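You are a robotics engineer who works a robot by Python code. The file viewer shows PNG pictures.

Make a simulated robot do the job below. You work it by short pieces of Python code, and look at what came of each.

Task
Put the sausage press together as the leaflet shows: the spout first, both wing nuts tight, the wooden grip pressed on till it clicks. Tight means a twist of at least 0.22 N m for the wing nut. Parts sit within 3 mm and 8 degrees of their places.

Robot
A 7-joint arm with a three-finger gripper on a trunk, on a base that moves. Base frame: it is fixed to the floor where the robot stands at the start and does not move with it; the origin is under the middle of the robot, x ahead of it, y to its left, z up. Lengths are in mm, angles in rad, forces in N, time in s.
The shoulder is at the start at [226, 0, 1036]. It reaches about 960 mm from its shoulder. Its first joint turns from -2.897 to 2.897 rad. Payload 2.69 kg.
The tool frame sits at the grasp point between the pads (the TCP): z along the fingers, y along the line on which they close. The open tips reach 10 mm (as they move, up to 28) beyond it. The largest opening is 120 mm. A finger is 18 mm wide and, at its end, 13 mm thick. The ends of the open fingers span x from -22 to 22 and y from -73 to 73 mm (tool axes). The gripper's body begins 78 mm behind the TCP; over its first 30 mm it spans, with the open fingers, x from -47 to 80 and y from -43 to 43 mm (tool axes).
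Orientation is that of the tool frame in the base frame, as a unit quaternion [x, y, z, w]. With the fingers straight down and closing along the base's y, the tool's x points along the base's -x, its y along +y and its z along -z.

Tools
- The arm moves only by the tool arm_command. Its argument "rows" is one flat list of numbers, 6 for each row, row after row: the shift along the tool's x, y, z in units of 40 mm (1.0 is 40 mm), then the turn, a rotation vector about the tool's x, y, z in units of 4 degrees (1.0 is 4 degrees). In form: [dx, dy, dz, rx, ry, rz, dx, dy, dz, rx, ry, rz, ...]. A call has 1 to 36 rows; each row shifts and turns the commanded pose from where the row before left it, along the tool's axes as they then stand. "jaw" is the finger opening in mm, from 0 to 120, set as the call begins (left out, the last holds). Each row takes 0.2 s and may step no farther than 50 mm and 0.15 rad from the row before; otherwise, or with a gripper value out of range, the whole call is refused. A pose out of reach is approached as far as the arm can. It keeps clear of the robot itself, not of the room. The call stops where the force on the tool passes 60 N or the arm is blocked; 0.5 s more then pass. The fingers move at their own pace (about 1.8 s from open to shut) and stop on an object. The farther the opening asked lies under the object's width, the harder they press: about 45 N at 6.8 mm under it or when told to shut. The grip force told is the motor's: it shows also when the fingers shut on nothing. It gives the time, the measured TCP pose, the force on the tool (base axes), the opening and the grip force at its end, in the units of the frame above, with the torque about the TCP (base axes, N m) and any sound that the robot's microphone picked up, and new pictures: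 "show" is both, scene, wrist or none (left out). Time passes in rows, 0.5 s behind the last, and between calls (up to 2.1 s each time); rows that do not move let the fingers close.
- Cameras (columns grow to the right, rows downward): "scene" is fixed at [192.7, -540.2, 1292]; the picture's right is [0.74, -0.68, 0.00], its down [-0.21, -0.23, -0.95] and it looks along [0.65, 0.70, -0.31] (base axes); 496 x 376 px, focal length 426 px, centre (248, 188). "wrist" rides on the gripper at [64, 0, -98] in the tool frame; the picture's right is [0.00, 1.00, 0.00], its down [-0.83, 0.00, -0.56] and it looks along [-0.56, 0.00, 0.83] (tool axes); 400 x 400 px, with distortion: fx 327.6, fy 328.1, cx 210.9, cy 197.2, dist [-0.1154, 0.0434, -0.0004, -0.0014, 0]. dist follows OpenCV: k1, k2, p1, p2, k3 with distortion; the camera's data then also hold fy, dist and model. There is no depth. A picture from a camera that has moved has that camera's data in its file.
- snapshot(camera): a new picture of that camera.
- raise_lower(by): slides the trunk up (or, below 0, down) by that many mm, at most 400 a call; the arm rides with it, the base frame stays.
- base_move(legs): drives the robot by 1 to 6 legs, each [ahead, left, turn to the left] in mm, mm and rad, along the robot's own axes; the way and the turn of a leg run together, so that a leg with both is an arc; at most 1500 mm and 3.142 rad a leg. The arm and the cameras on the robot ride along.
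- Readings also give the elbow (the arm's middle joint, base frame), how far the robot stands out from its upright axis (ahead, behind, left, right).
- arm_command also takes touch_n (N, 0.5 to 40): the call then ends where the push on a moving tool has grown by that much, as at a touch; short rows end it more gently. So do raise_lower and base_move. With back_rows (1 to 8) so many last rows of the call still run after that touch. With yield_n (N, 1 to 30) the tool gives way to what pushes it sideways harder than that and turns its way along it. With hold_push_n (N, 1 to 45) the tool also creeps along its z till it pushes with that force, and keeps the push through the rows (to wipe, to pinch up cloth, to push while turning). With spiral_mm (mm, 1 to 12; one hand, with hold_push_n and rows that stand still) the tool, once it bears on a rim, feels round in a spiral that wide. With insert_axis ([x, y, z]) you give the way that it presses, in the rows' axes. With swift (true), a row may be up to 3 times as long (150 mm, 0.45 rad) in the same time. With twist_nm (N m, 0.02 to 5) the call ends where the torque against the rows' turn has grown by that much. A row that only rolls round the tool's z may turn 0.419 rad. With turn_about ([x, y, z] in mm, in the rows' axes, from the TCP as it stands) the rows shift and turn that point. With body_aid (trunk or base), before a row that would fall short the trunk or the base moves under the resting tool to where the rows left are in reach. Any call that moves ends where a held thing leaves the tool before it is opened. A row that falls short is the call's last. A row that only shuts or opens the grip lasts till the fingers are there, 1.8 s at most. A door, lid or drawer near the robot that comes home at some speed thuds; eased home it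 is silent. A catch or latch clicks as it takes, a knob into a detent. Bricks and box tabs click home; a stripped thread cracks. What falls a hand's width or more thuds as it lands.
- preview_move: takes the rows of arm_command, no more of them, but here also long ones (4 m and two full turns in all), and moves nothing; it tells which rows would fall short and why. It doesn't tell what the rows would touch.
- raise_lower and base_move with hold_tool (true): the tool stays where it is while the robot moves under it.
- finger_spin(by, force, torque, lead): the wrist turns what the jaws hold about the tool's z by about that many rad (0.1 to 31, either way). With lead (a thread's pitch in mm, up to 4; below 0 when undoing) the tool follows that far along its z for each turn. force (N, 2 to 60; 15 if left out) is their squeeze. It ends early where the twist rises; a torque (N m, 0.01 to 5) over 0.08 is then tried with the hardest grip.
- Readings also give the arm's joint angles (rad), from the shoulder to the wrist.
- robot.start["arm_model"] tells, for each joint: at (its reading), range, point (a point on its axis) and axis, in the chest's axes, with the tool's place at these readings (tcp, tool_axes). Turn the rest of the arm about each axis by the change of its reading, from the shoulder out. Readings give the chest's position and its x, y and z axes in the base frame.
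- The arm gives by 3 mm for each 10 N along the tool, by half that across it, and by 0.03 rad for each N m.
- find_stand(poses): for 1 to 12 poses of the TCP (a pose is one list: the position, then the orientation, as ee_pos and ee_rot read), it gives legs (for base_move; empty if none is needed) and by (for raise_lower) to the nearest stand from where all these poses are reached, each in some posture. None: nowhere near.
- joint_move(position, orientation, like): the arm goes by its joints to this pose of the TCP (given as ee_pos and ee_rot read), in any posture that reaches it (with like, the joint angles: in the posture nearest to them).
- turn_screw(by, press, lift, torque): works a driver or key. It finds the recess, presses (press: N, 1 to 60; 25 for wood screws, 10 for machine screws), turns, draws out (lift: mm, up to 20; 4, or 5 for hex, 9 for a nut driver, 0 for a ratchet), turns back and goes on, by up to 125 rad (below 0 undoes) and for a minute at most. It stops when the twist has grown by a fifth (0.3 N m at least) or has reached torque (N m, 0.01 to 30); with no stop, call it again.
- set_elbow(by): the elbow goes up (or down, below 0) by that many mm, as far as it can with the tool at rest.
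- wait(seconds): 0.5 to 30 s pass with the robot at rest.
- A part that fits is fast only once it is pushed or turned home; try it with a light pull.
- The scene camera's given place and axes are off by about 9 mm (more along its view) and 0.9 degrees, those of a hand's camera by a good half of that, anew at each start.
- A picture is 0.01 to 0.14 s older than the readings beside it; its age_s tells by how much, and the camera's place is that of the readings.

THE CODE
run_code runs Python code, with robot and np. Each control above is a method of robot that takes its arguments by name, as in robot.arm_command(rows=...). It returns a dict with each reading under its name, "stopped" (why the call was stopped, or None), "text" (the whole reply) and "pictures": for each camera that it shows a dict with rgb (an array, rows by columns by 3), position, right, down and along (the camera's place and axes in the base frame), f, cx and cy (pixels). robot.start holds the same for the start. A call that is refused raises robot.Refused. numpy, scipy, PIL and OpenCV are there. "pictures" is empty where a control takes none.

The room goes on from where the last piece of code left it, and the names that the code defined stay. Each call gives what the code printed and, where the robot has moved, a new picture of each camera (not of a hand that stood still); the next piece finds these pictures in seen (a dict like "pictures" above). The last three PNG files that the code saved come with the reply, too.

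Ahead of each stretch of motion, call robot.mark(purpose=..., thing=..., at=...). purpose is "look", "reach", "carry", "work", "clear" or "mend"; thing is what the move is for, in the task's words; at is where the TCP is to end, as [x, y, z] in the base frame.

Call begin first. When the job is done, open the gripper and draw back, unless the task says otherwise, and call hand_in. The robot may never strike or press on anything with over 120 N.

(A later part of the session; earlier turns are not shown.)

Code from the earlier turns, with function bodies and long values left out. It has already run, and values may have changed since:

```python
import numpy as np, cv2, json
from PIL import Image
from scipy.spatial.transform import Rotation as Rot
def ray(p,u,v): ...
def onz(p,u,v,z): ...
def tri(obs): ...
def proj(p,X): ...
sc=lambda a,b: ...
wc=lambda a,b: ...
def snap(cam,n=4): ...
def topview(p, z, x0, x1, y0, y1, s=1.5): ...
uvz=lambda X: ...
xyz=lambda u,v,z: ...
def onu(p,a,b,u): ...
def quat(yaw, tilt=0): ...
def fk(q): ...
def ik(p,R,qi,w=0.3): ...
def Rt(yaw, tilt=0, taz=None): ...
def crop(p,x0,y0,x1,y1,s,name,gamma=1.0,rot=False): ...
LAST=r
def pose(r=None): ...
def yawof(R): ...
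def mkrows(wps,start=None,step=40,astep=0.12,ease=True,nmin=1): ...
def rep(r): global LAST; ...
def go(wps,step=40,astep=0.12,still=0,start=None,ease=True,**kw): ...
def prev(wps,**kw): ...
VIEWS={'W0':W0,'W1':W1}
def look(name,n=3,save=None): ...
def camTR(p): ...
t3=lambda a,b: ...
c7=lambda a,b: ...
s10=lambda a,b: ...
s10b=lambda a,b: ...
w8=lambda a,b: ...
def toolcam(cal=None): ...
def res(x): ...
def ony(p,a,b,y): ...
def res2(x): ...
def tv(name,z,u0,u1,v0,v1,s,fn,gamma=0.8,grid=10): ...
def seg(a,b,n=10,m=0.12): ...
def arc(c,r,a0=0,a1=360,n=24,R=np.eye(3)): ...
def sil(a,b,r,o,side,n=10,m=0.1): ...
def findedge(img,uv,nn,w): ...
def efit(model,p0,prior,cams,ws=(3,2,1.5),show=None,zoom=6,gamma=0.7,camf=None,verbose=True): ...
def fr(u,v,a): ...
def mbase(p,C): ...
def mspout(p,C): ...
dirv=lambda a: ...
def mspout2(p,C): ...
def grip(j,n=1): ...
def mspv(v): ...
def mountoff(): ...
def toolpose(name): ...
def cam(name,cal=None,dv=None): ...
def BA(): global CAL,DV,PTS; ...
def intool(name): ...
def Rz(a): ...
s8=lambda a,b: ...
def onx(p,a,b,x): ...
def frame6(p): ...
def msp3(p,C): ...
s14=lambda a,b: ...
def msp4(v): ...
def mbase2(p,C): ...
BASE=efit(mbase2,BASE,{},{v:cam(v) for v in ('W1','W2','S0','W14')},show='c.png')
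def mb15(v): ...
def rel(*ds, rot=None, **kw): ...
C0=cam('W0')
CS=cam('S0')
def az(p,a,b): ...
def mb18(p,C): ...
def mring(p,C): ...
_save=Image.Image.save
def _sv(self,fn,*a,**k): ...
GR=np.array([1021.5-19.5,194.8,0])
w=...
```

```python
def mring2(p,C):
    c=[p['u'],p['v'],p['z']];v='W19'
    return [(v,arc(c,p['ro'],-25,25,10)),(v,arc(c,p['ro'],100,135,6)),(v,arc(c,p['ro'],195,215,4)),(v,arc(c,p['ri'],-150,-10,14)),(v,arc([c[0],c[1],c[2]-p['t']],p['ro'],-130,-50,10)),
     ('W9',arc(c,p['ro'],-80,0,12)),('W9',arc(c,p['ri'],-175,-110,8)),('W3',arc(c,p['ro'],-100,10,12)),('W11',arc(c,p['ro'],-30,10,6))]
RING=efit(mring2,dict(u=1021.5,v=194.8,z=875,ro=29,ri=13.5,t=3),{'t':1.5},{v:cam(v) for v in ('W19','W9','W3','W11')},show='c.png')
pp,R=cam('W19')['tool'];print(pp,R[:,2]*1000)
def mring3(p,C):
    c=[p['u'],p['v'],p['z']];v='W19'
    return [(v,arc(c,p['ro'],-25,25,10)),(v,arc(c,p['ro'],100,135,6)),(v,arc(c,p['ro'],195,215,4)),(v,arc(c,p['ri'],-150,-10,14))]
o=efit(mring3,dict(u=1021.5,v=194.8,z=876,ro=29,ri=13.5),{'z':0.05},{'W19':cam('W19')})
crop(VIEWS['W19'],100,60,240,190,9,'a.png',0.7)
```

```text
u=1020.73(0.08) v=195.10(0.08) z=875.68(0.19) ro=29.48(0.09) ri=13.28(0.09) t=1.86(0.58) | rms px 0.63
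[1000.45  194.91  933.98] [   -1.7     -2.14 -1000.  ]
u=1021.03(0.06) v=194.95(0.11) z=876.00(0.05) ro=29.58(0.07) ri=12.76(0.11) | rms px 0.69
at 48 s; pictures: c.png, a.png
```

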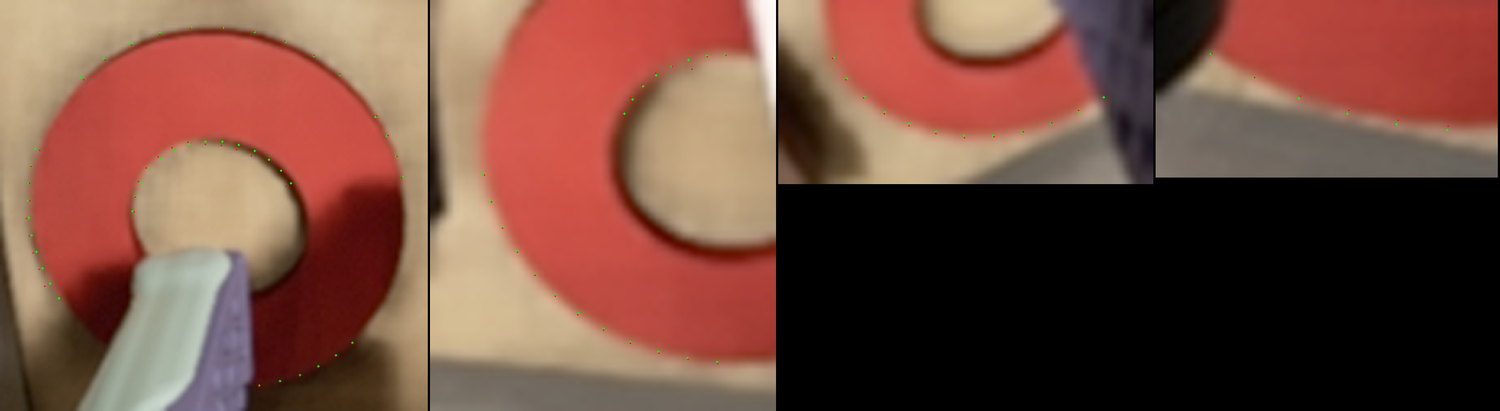

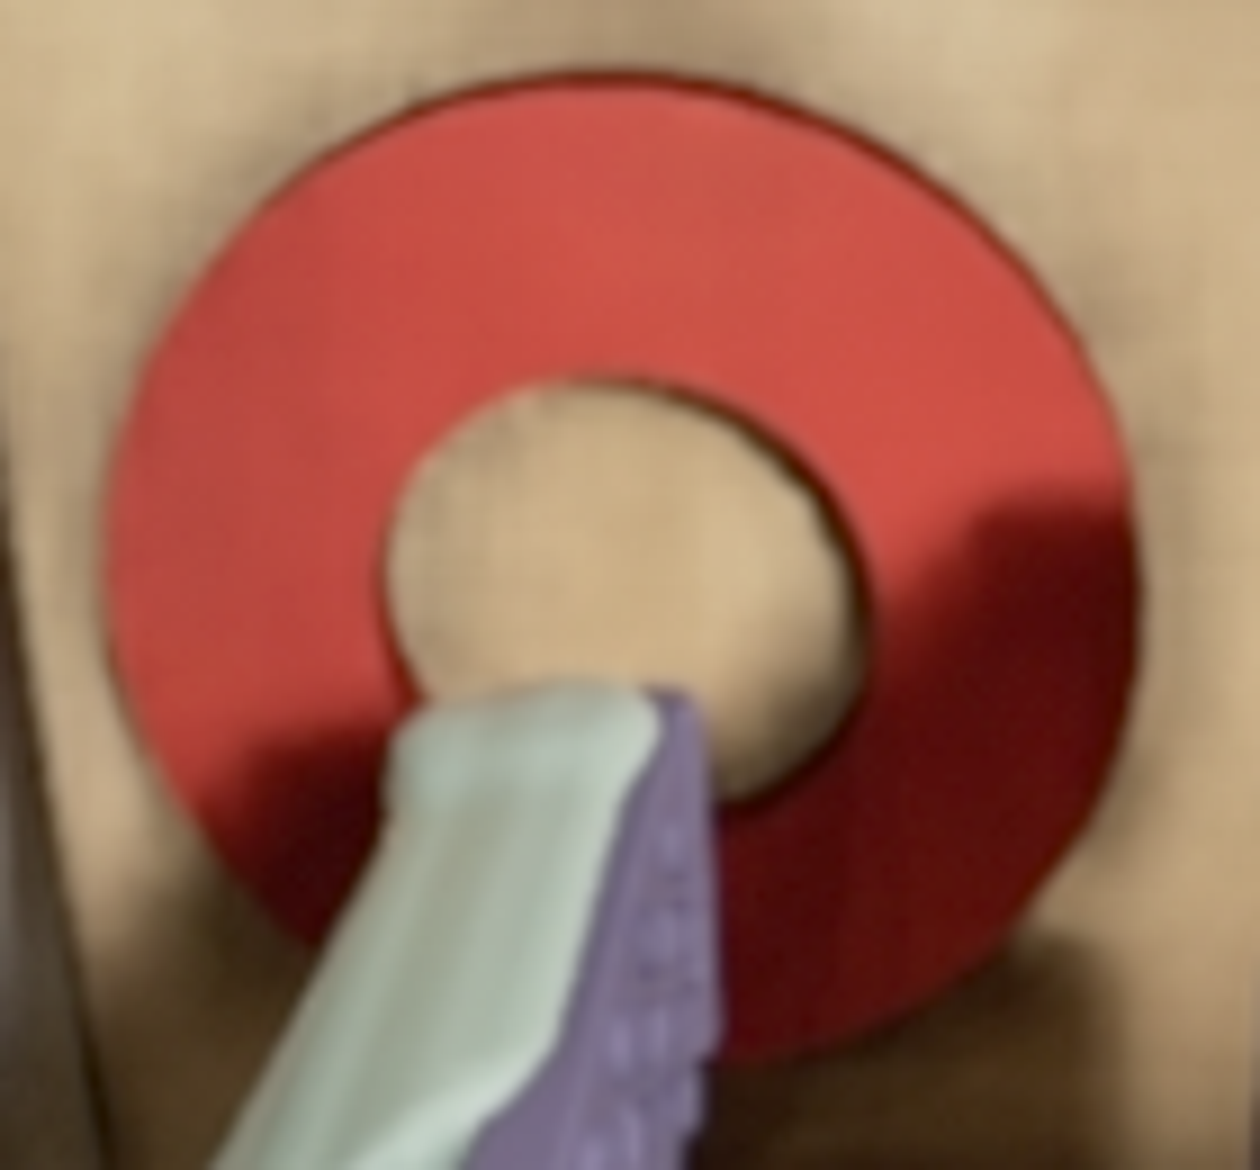

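```python
rel([0.8,0.05,-27],step=7,touch_n=4,rot=Rz(0.3))
look('W20',save='a.png')
def mringv(v):
    def m(p,C):
        c=[p['u'],p['v'],p['z']]
        return [(v,arc(c,p['ro'],-25,15,10)),(v,arc([c[0],c[1],c[2]-3],p['ro'],-130,-50,10)),(v,arc(c,p['ro'],120,200,10)),(v,arc(c,p['ri'],-140,-50,10))]
    return m
o=efit(mringv('W20'),dict(u=1021,v=195,z=876,ro=29.3,ri=13.3),{'z':0.3,'ro':0.2,'ri':0.2},{'W20':cam('W20')},show='b.png');print(cam('W20')['tool'][0])
```

```text
t 49.7 uvz [1001.92  195.07  907.4 ] yaw 89.83 zaxis [  -0.1   -0.4 -100. ] F [0.23 0.28 0.4 ] M [0.   0.02 0.01] open 26.6 gf 0.1 | stop: None
   q [0.841, 1.864, -1.644, 1.379, -1.271, 1.559, 2.094] elbow [ 675.   44. 1138.]
   >> joints allow a turn about the tool's z of: [1.047, -5.061]
u=1021.10(0.06) v=194.88(0.15) z=876.00(0.29) ro=29.17(0.08) ri=13.81(0.07) | rms px 0.41
[1001.72  194.59  907.33]
at 50 s; pictures: scene, wrist, a.png, b.png
```

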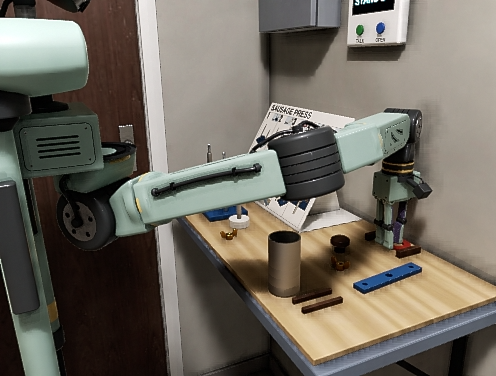

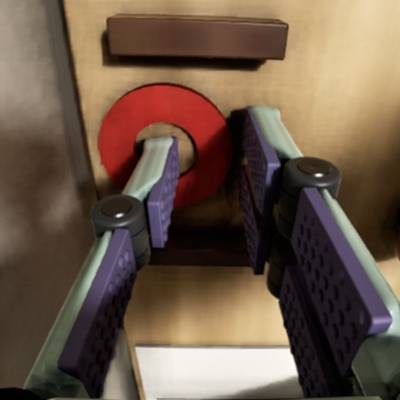

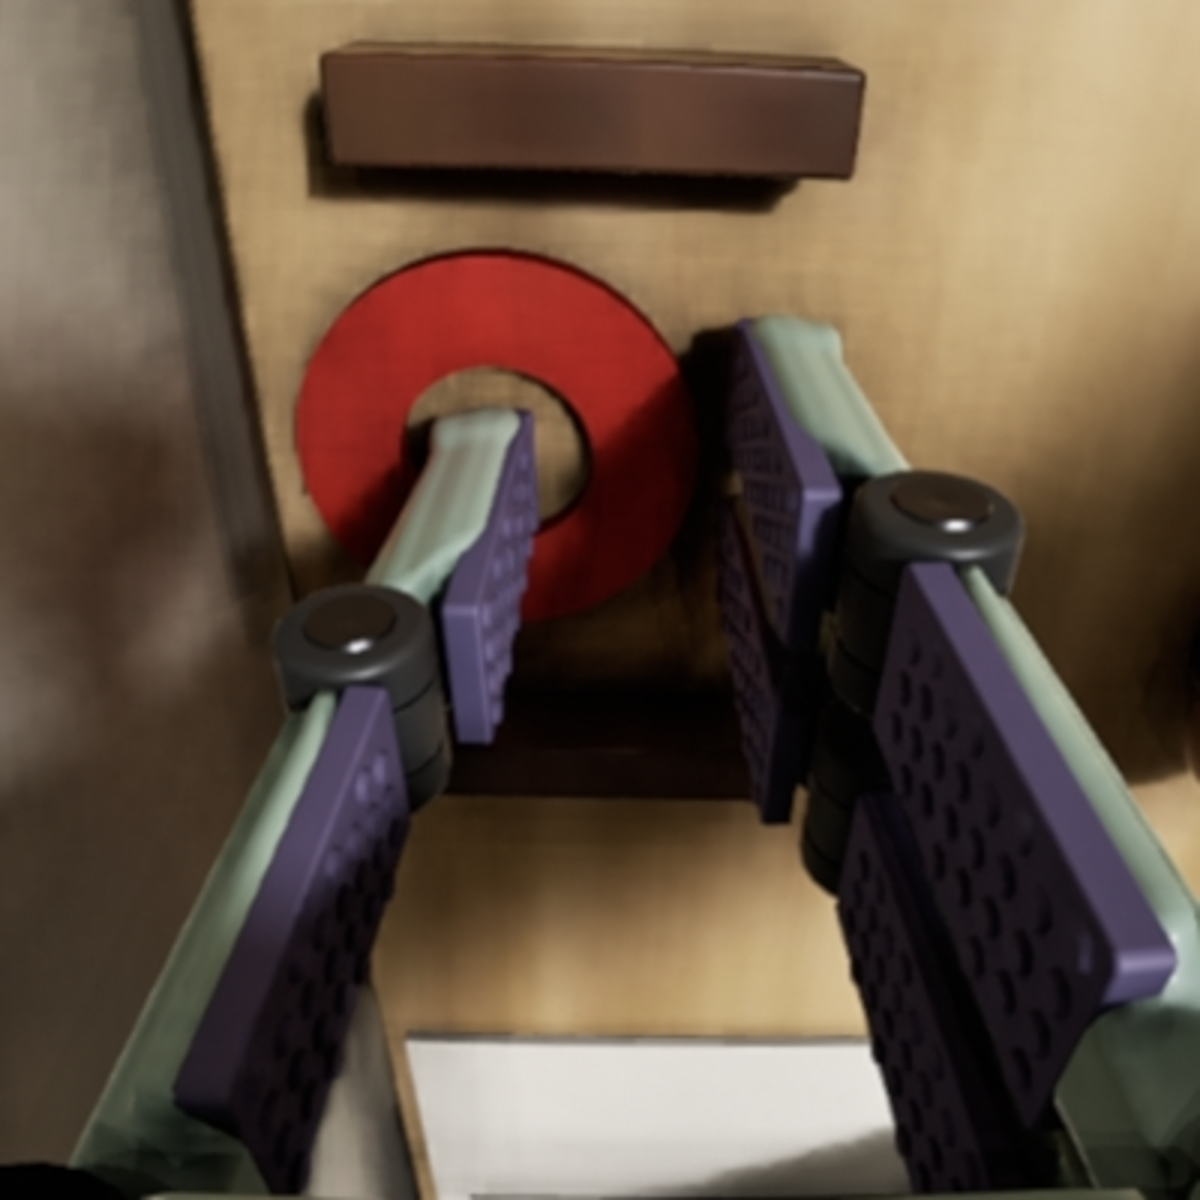

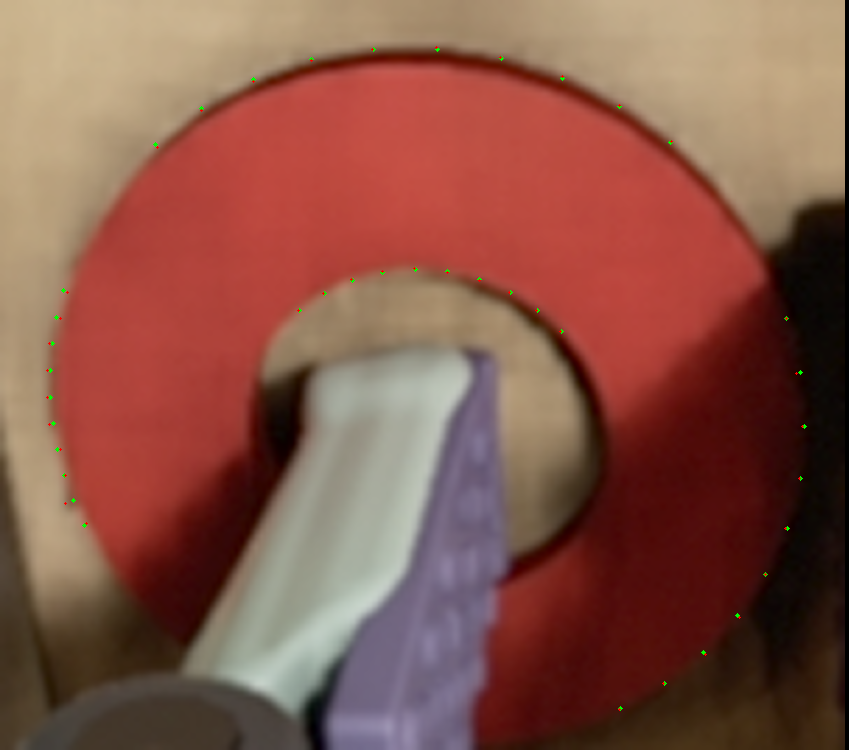

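```python
rel([0,0.2,-12],step=1.5,ease=False,touch_n=3)
p,R=pose()
if LAST['stopped'] and p[2]<901.2:
    rep(robot.arm_command(rows=[0,0,0.6/40,0,0,0]+[0]*6*4,jaw=15.5))
look('W21',save='a.png')
```

```text
t 51.9 uvz [1001.77  193.55  900.8 ] yaw 89.83 zaxis [  -0.1   -0.4 -100. ] F [ 0.15 -0.79  0.5 ] M [ 0.01  0.06 -0.02] open 26.6 gf 0.0 | stop: stopped in row 8: the force on the tool changed by as much as was asked; the commanded pose now lies on the row's line, as far along as the tool got
   q [0.841, 1.855, -1.651, 1.384, -1.278, 1.548, 2.098] elbow [ 673.   44. 1132.]
   >> joints allow a turn about the tool's z of: [1.047, -5.061]
   >> stopped in row 8: the force on the tool changed by as much as was asked; the commanded pose now lies on the row's line, as far along as the tool got
t 53.2 uvz [1001.77  193.55  900.7 ] yaw 89.99 zaxis [   0.3    0.  -100. ] F [ 0.56 -0.45  2.2 ] M [-0.    0.01 -0.02] open 17.0 gf 7.4 | stop: None
   q [0.841, 1.855, -1.651, 1.384, -1.279, 1.546, 2.098] elbow [ 673.   44. 1132.]
   >> mean force: [0.23, 0.15, 2.45]
   >> joints allow a turn about the tool's z of: [1.047, -5.061]
at 53 s; pictures: scene, wrist, a.png
```

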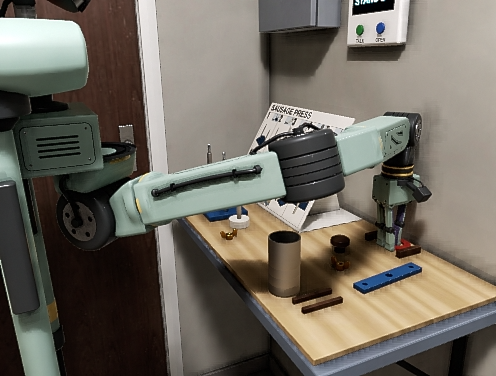

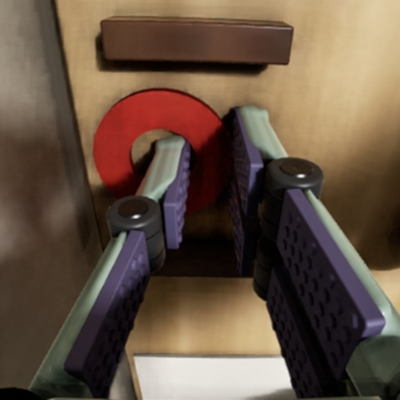

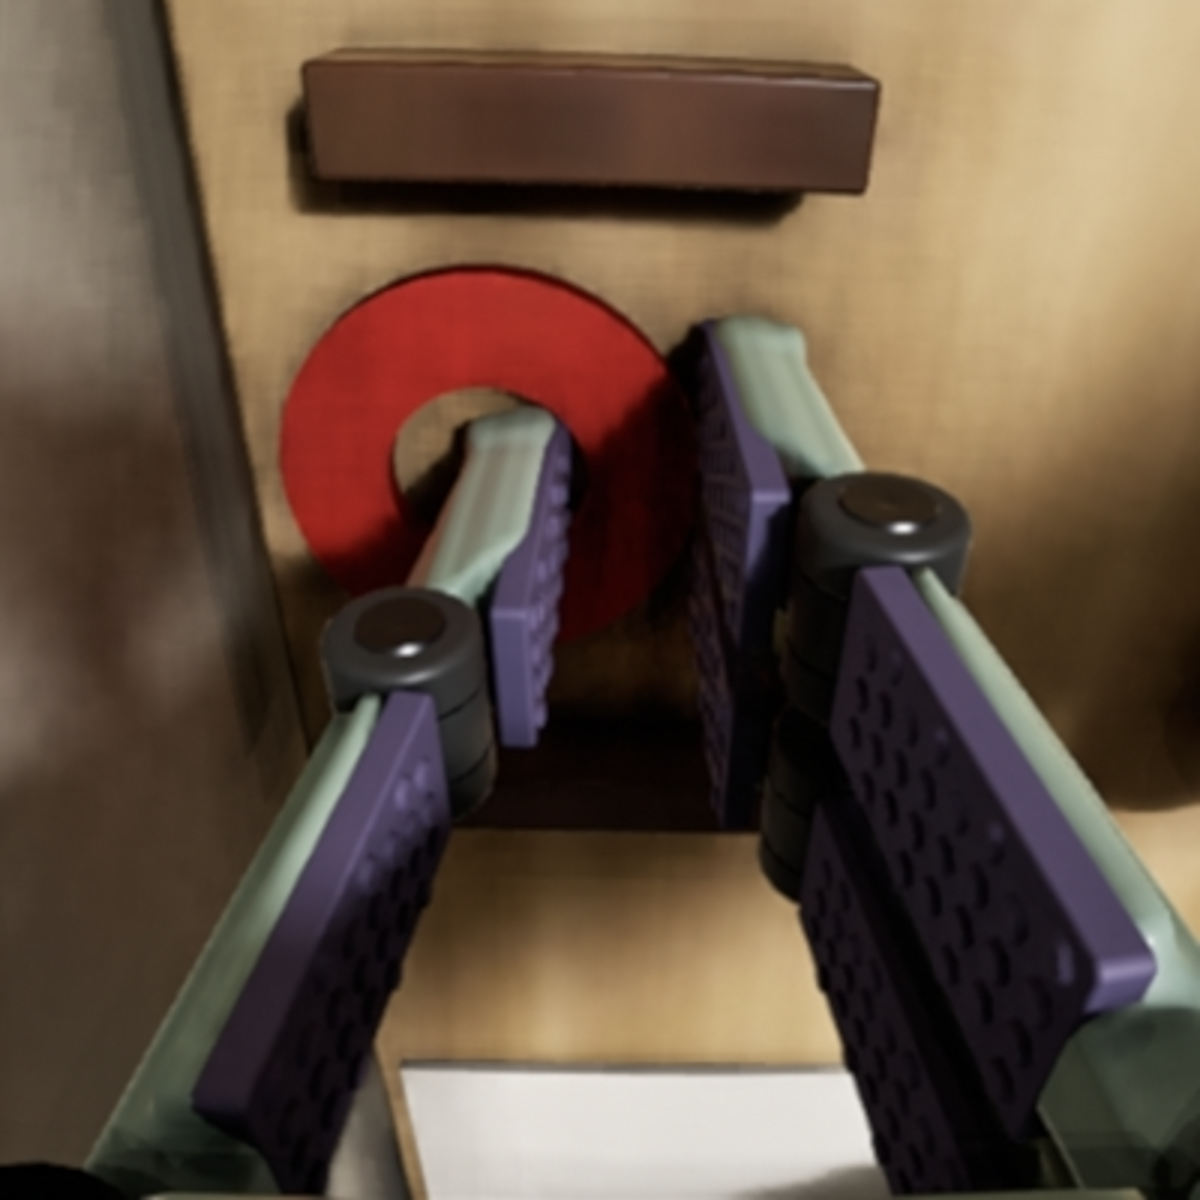

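```python
robot.mark(purpose='carry',thing='red ring',at=list(xyz(756,585,950)))
rel([0,0,8],[-5,0,28],step=6);look('W22',save='a.png')
def mrh(v):
    def m(p,C):
        F,R=frame6(dict(p,a=0));c=F(0,0,0)
        return [(v,arc(c,p['ro'],-120,-70,10,R)),(v,arc(F(0,0,-3),p['ro'],140,215,12,R)),(v,arc(c,p['ro'],25,50,6,R)),(v,arc(c,p['ri'],150,240,10,R))]
    return m
for v in ('W21','W22'):
    HR=efit(mrh(v),dict(u=0,v=-19.7,z=-23.5,ro=29.2,ri=13.7,pitch=0,roll=0),{'z':0.5,'ro':0.15,'ri':0.15,'pitch':2,'roll':2},{v:intool(v)},ws=(5,3,2),show='b.png')
```

```text
t 54.8 uvz [996.18 194.29 928.  ] yaw 89.99 zaxis [   0.2   -0.1 -100. ] F [-0.5   0.26 -0.5 ] M [-0.02 -0.02 -0.05] open 17.0 gf 7.0 | stop: None
   q [0.852, 1.892, -1.621, 1.382, -1.248, 1.583, 2.094] elbow [ 669.   46. 1148.]
   >> joints allow a turn about the tool's z of: [1.047, -5.061]
u=0.28(0.26) v=-19.43(0.11) z=-23.73(0.51) ro=29.03(0.13) ri=13.77(0.10) pitch=-0.37(0.62) roll=0.28(0.32) | rms px 0.19
u=0.36(0.27) v=-19.45(0.12) z=-23.82(0.54) ro=29.06(0.13) ri=13.68(0.10) pitch=-0.46(0.73) roll=-0.23(0.34) | rms px 0.24
at 55 s; pictures: scene, wrist, a.png, b.png
```

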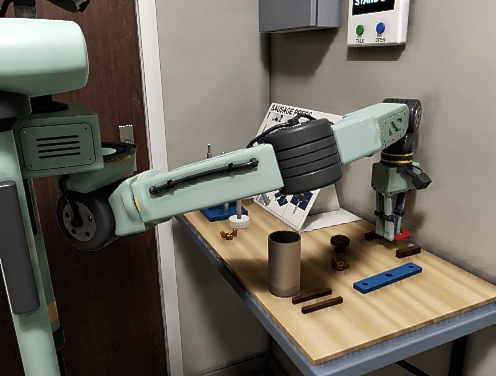

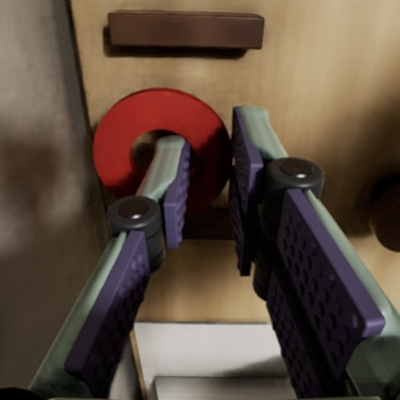

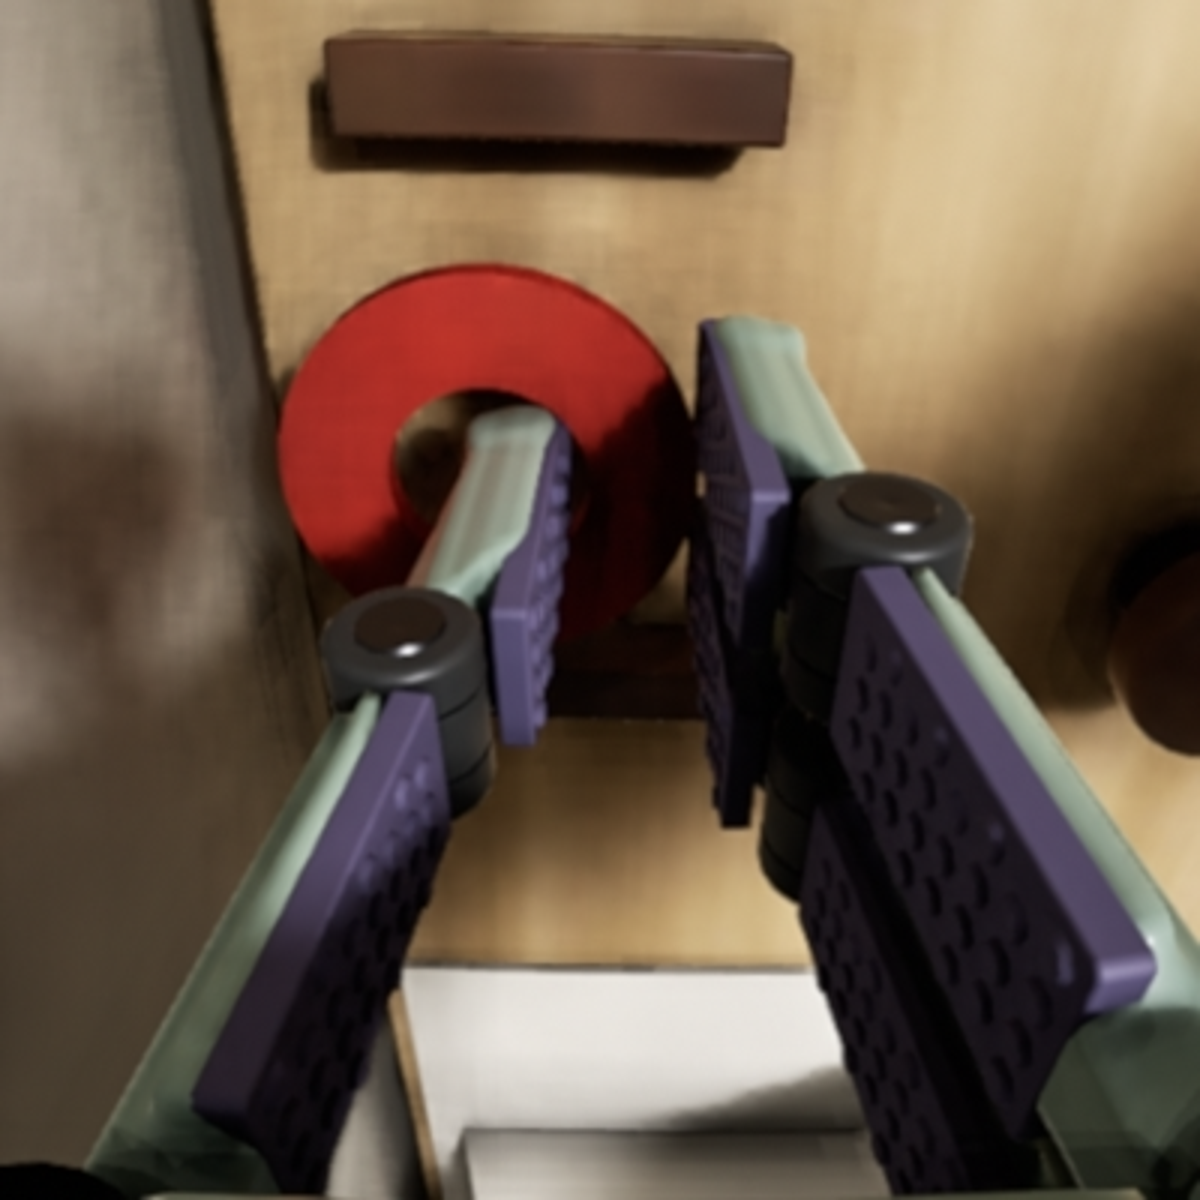

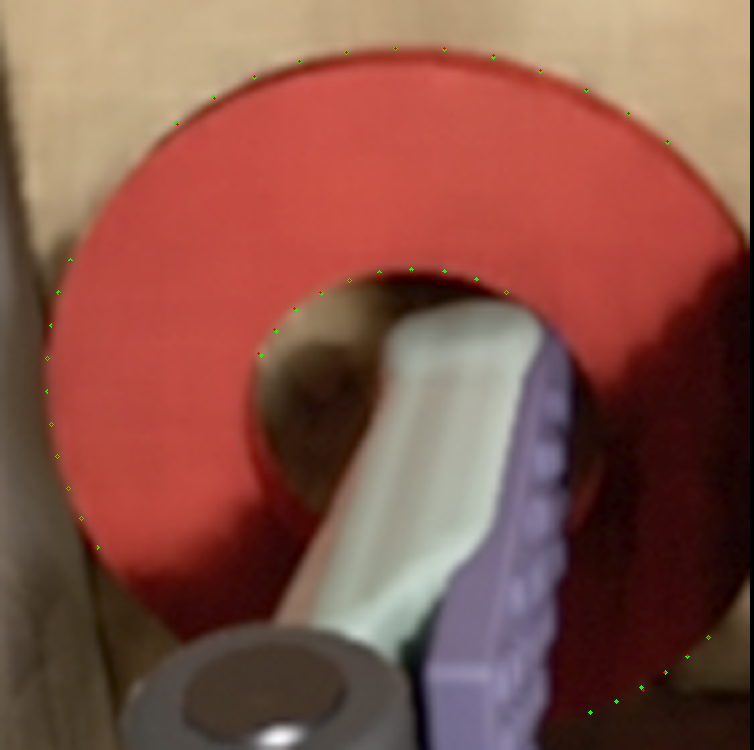

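```python
def Rx(a): return Rot.from_euler('x',a,degrees=True).as_matrix()
def Ry(a): return Rot.from_euler('y',a,degrees=True).as_matrix()
RR=Rt(-183)@Rx(-12)
ringT=np.array([-0.3,-19.45,25.3])
print((RR@[0,-1,0]),RR[:,2])
BC=np.array([756.4,603.8,0])
PH=BC+[0,0,941]-RR@ringT;print(PH)
w=[((960,205,985),Rt(-262)),((870,300,1060),Rt(-225)),((820,470,1090),Rt(-190)@Rx(-4)),(PH*[1,1,0]+[15,-8,1090],Rt(-183)@Rx(-9)),(PH*[1,1,0]+[0,0,1065],RR),(PH+[0,0,25],RR)]
print(len(mkrows(w,step=28,astep=0.11))//6);prev(w,step=28,astep=0.11)
robot.mark(purpose='carry',thing='red ring',at=list(xyz(PH[0],PH[1],948)))
go(w,step=28,astep=0.11);look('W23',save='a.png')
```

```text
[ 0.05  0.98 -0.21] [-0.01 -0.21 -0.98]
[755.98 590.04 969.79]
24
every row is in reach
t 60.0 uvz [755.12 588.14 996.1 ] yaw 177.17 zaxis [ -1.4 -20.4 -97.9] F [0.07 0.44 0.6 ] M [ 0.    0.02 -0.02] open 17.0 gf 7.2 | stop: None
   q [0.11, 2.025, -1.475, 1.691, -1.086, 1.81, 1.66] elbow [ 741.  278. 1197.]
   >> joints allow a turn about the tool's z of: [1.396, -4.712]
at 60 s; pictures: scene, wrist, a.png
```

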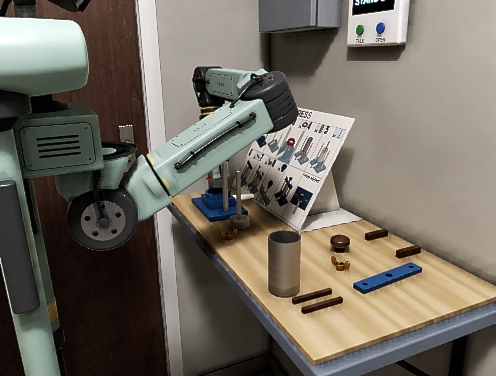

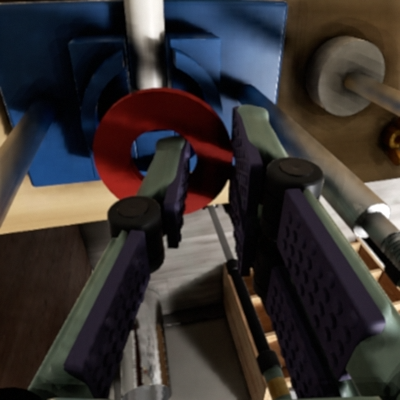

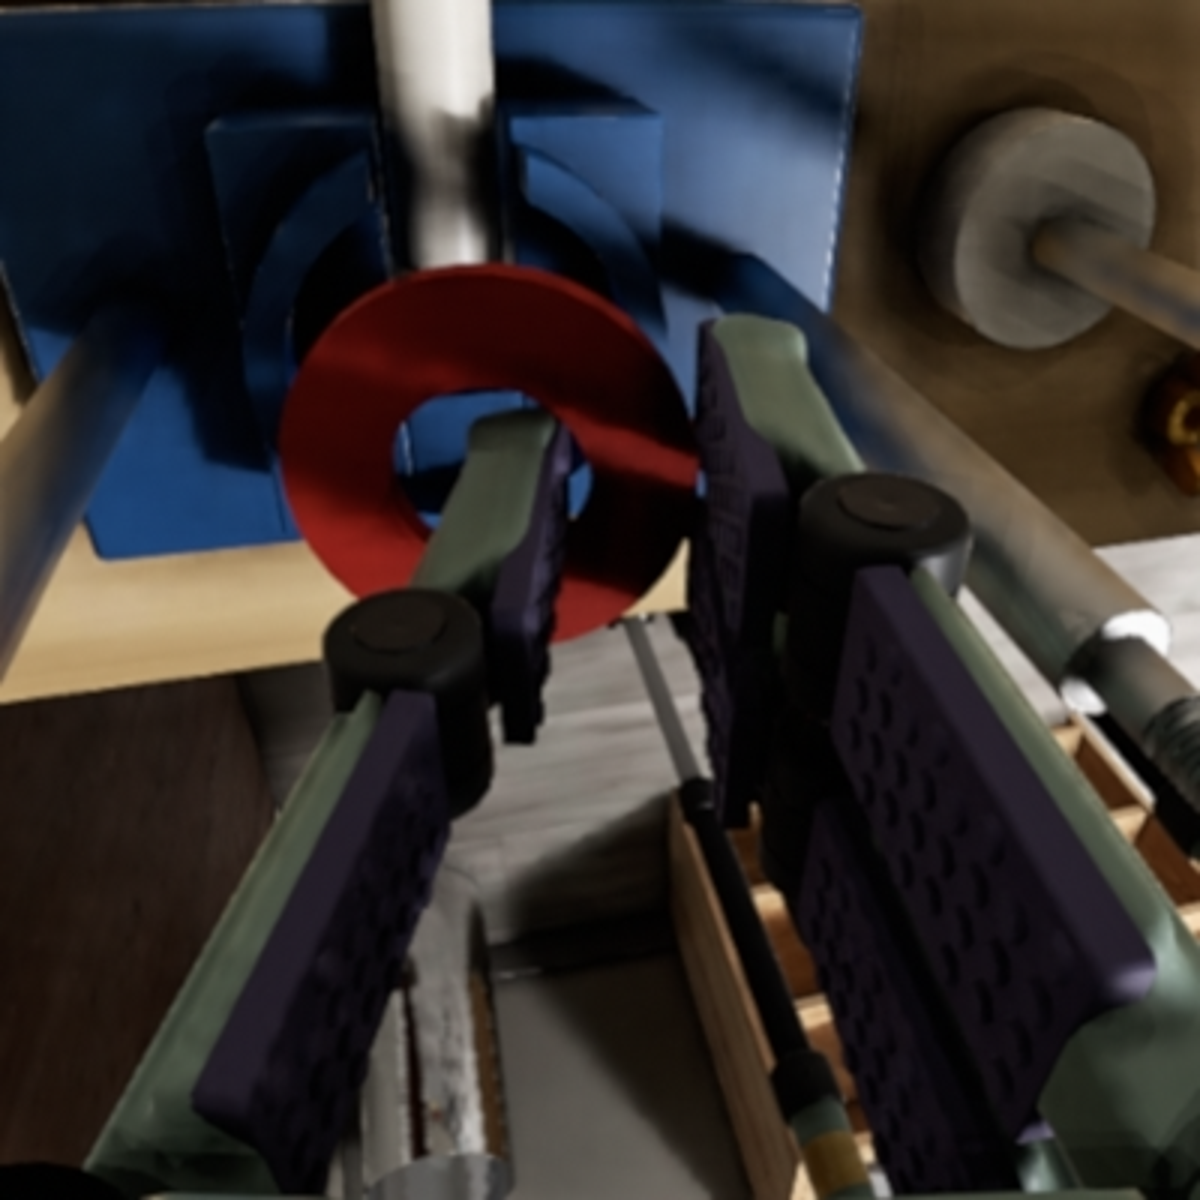

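```python
def mb23(v,extra=False):
    def m(p,C):
        F,R=fr(p['u'],p['v'],p['a']);zc=p['zc'];zs=zc-14.3;ped=p['ped']
        E=[(v,arc(F(0,0,zc),36.55,25,90,12,R)),(v,arc(F(0,0,zc),29.45,32,70,8,R)),(v,arc(F(0,0,zc),36.55,-60,-25,8,R)),(v,arc(F(0,0,zc),29.45,-50,-30,5,R)),
          (v,seg(F(ped,14,zs),F(ped,37,zs),6)),(v,seg(F(ped,-14,zs),F(ped,-37,zs),6)),(v,seg(F(ped,ped,zs),F(15,ped,zs),6)),(v,seg(F(ped,-ped,zs),F(15,-ped,zs),6))]
        return E
    return m
o=efit(mb23('W23'),dict(u=756.4,v=603.8,a=-2.9,zc=925.5,ped=37.5),{'zc':1.,'a':0.3,'ped':1},{'W23':cam('W23')},show='b.png',gamma=0.5)
HR=efit(mrh('W23'),dict(u=0.3,v=-19.45,z=-23.8,ro=29.05,ri=13.7,pitch=0,roll=0),{'z':0.5,'ro':0.15,'ri':0.15,'pitch':2,'roll':2},{'W23':intool('W23')},ws=(3,2))
pp,R=cam('W23')['tool'];print('ring centre',pp+R@ringT)
```

```text
u=756.01(0.08) v=602.91(0.05) a=-2.83(0.10) zc=926.34(0.34) ped=37.78(0.06) | rms px 0.46
u=0.14(0.21) v=-19.41(0.12) z=-23.92(0.43) ro=29.01(0.10) ri=13.67(0.10) pitch=-0.55(0.71) roll=-0.20(0.37) | rms px 0.45
ring centre [755.27 601.89 966.51]
at 60 s; pictures: b.png
```

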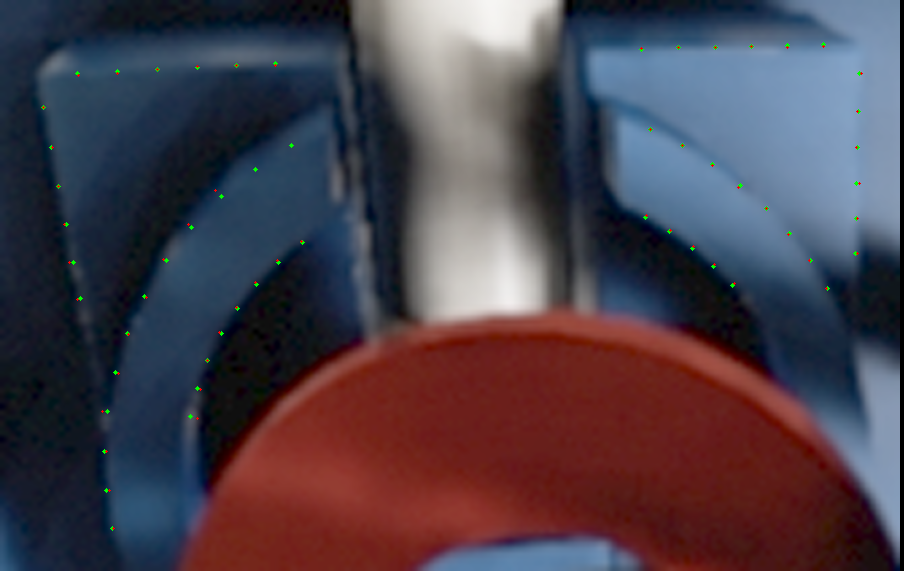

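```python
rel([0.75,1.0,-10],[0.75,1.0,-30],step=7,touch_n=3);look('W24',save='a.png')
def mb24(v):
    def m(p,C):
        F,R=fr(p['u'],p['v'],p['a']);zc=p['zc'];zs=zc-14.3;ped=37.75
        return [(v,arc(F(0,0,zc),36.55,45,110,12,R)),(v,arc(F(0,0,zc),36.55,-55,-25,8,R)),
          (v,seg(F(ped,14,zs),F(ped,37,zs),6)),(v,seg(F(ped,-14,zs),F(ped,-37,zs),6)),(v,seg(F(ped,ped,zs),F(15,ped,zs),6)),(v,seg(F(ped,-ped,zs),F(20,-ped,zs),6))]
    return m
o=efit(mb24('W24'),dict(u=756.2,v=603.3,a=-2.9,zc=926),{'zc':1.,'a':0.3},{'W24':cam('W24')},show='b.png',gamma=0.5)
pp,R=cam('W24')['tool'];print('ring centre',pp+R@ringT)
```

```text
t 61.7 uvz [755.65 589.46 965.4 ] yaw 177.16 zaxis [ -1.2 -20.2 -97.9] F [-0.73 -0.34 -0.2 ] M [ 0.01 -0.01  0.01] open 17.0 gf 6.8 | stop: None
   q [0.112, 1.991, -1.513, 1.73, -1.121, 1.765, 1.676] elbow [ 747.  279. 1188.]
   >> joints allow a turn about the tool's z of: [1.396, -4.712]
u=756.21(0.05) v=603.66(0.05) a=-2.81(0.09) zc=925.23(0.17) | rms px 0.54
ring centre [755.88 603.06 936.68]
at 62 s; pictures: scene, wrist, a.png, b.png
```

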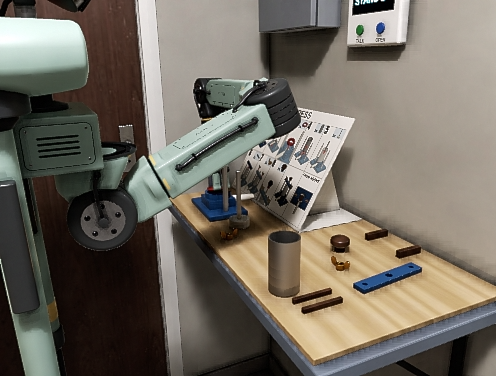

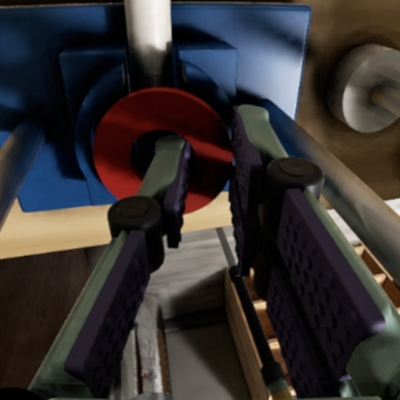

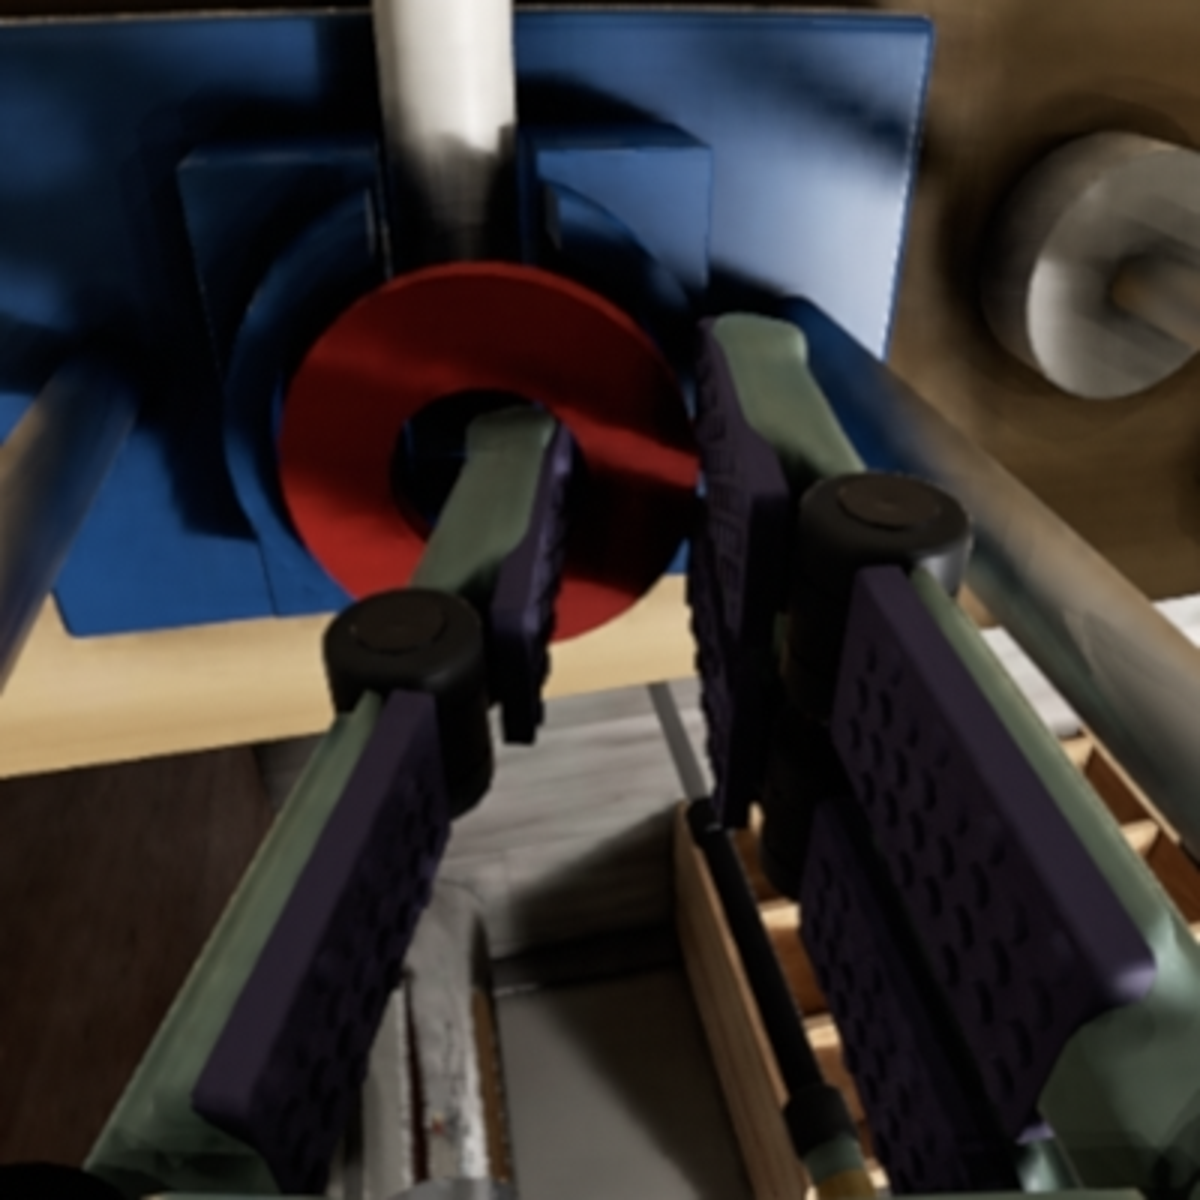

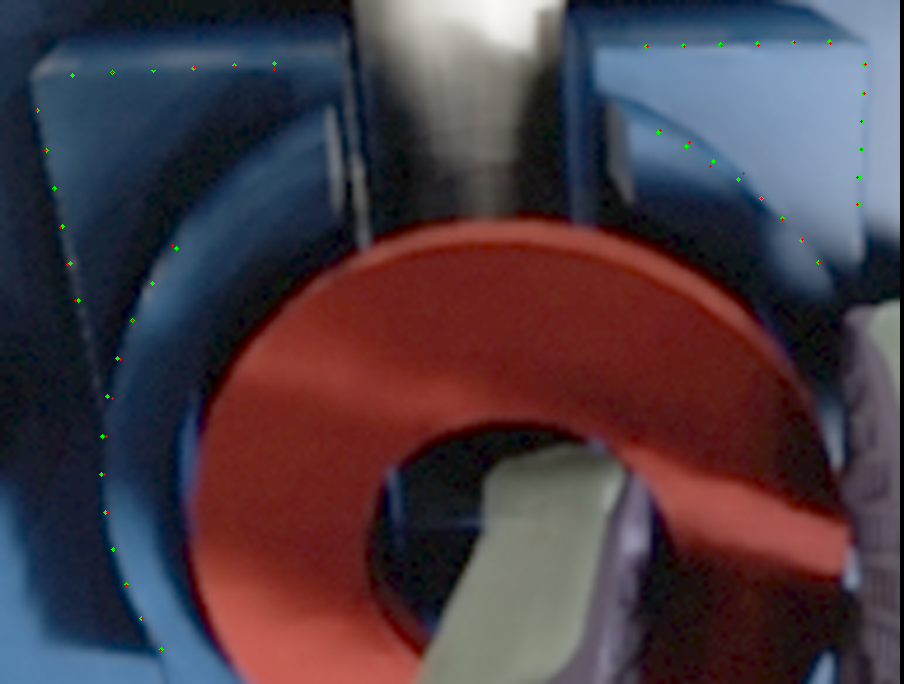

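```python
rel([0.35,0.45,-3],[0.35,0.45,-18],step=1.3,ease=False,touch_n=2);look('W25',save='a.png')
HR=efit(mrh('W25'),dict(u=0.3,v=-19.45,z=-23.8,ro=29.05,ri=13.7,pitch=0,roll=0),{'z':0.5,'ro':0.15,'ri':0.15,'pitch':3,'roll':3},{'W25':intool('W25')},ws=(5,3,2),show='b.png',gamma=0.5)
pp,R=cam('W25')['tool'];print('ring centre',pp+R@ringT)
```

```text
t 64.8 uvz [756.17 590.47 951.4 ] yaw 177.17 zaxis [ -1.4 -20.4 -97.9] F [0.76 0.24 0.2 ] M [-0.01  0.04  0.  ] open 17.0 gf 6.5 | stop: stopped in row 13: the force on the tool changed by as much as was asked; the commanded pose now lies on the row's line, as far along as the tool got
   q [0.11, 1.976, -1.532, 1.744, -1.14, 1.742, 1.682] elbow [ 748.  278. 1180.]
   >> joints allow a turn about the tool's z of: [1.396, -4.712]
   >> stopped in row 13: the force on the tool changed by as much as was asked; the commanded pose now lies on the row's line, as far along as the tool got
u=0.24(0.21) v=-19.66(0.12) z=-23.87(0.42) ro=29.08(0.11) ri=13.46(0.11) pitch=-1.09(0.78) roll=0.31(0.35) | rms px 0.28
ring centre [756.57 603.7  922.48]
at 65 s; pictures: scene, wrist, a.png, b.png
```

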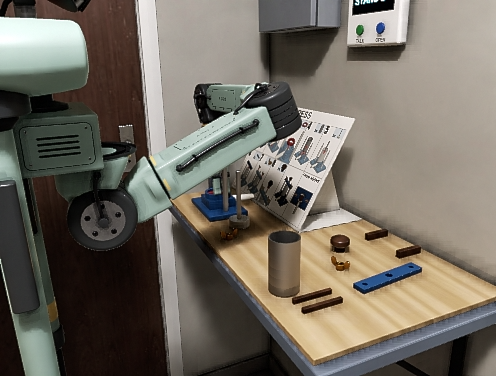

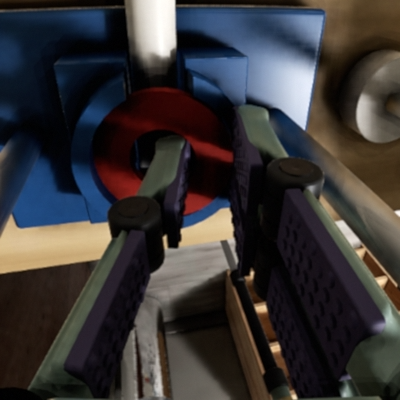

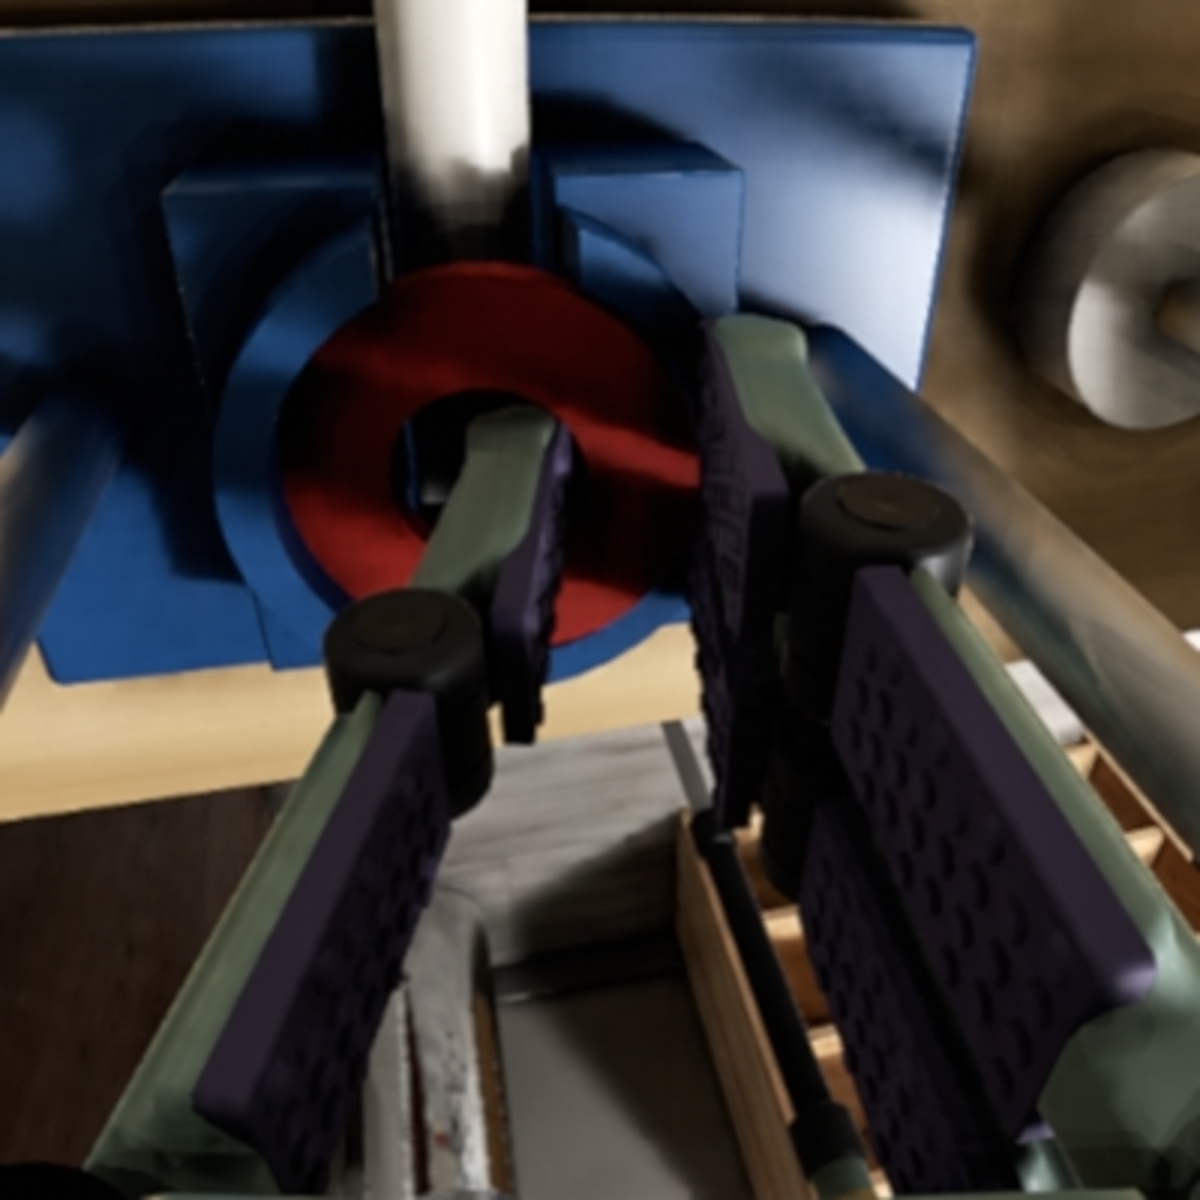

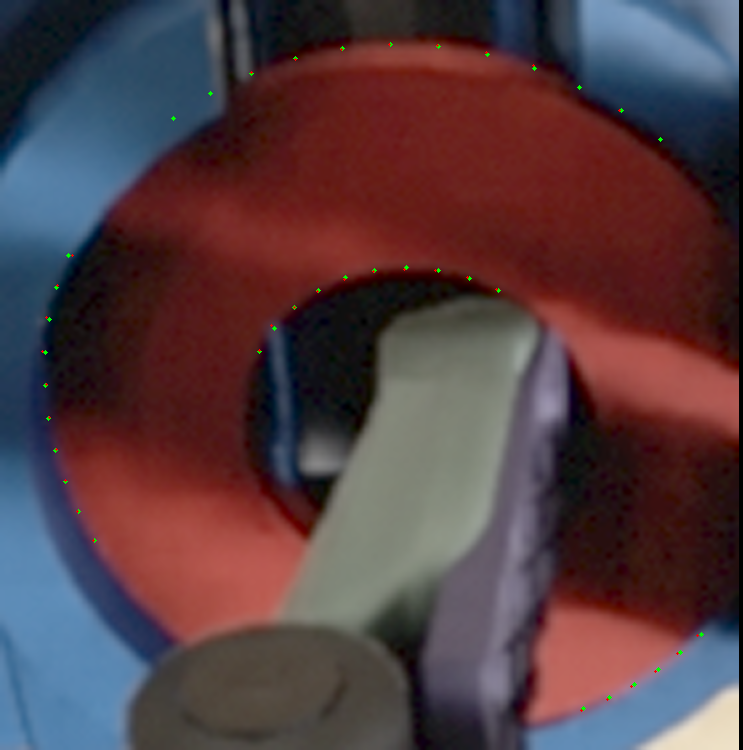

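```python
robot.mark(purpose='clear',thing='red ring',at=list(xyz(756,603,1010)))
rep(robot.arm_command(rows=[0,0,-0.3/40,0,0,0]+[0]*6*2,jaw=24))
p,R=pose()
go([(p+[0,3,20],R),((756,602,1010),Rt(-183))],step=18,astep=0.07);look('W26');crop(VIEWS['W26'],90,0,330,240,5,'a.png',0.55)
```

```text
t 65.7 uvz [755.92 588.92 952.6 ] yaw 177.17 zaxis [ -1.4 -20.4 -97.9] F [0.48 0.15 0.2 ] M [ 0.01 -0.02  0.03] open 24.1 gf 0.0 | stop: None
   q [0.11, 1.977, -1.532, 1.742, -1.138, 1.744, 1.681] elbow [ 748.  278. 1180.]
   >> mean force: [-0.17, 0.19, -0.48]
   >> joints allow a turn about the tool's z of: [1.396, -4.712]
t 67.4 uvz [ 755.52  603.06 1008.  ] yaw 177.03 zaxis [   0.2   -0.2 -100. ] F [ 0.26  0.19 -1.1 ] M [0.01 0.   0.02] open 24.1 gf 0.0 | stop: None
   q [0.197, 1.977, -1.351, 1.758, -1.131, 1.698, 1.681] elbow [ 743.  246. 1183.]
   >> joints allow a turn about the tool's z of: [1.396, -4.712]
at 67 s; pictures: scene, wrist, a.png
```

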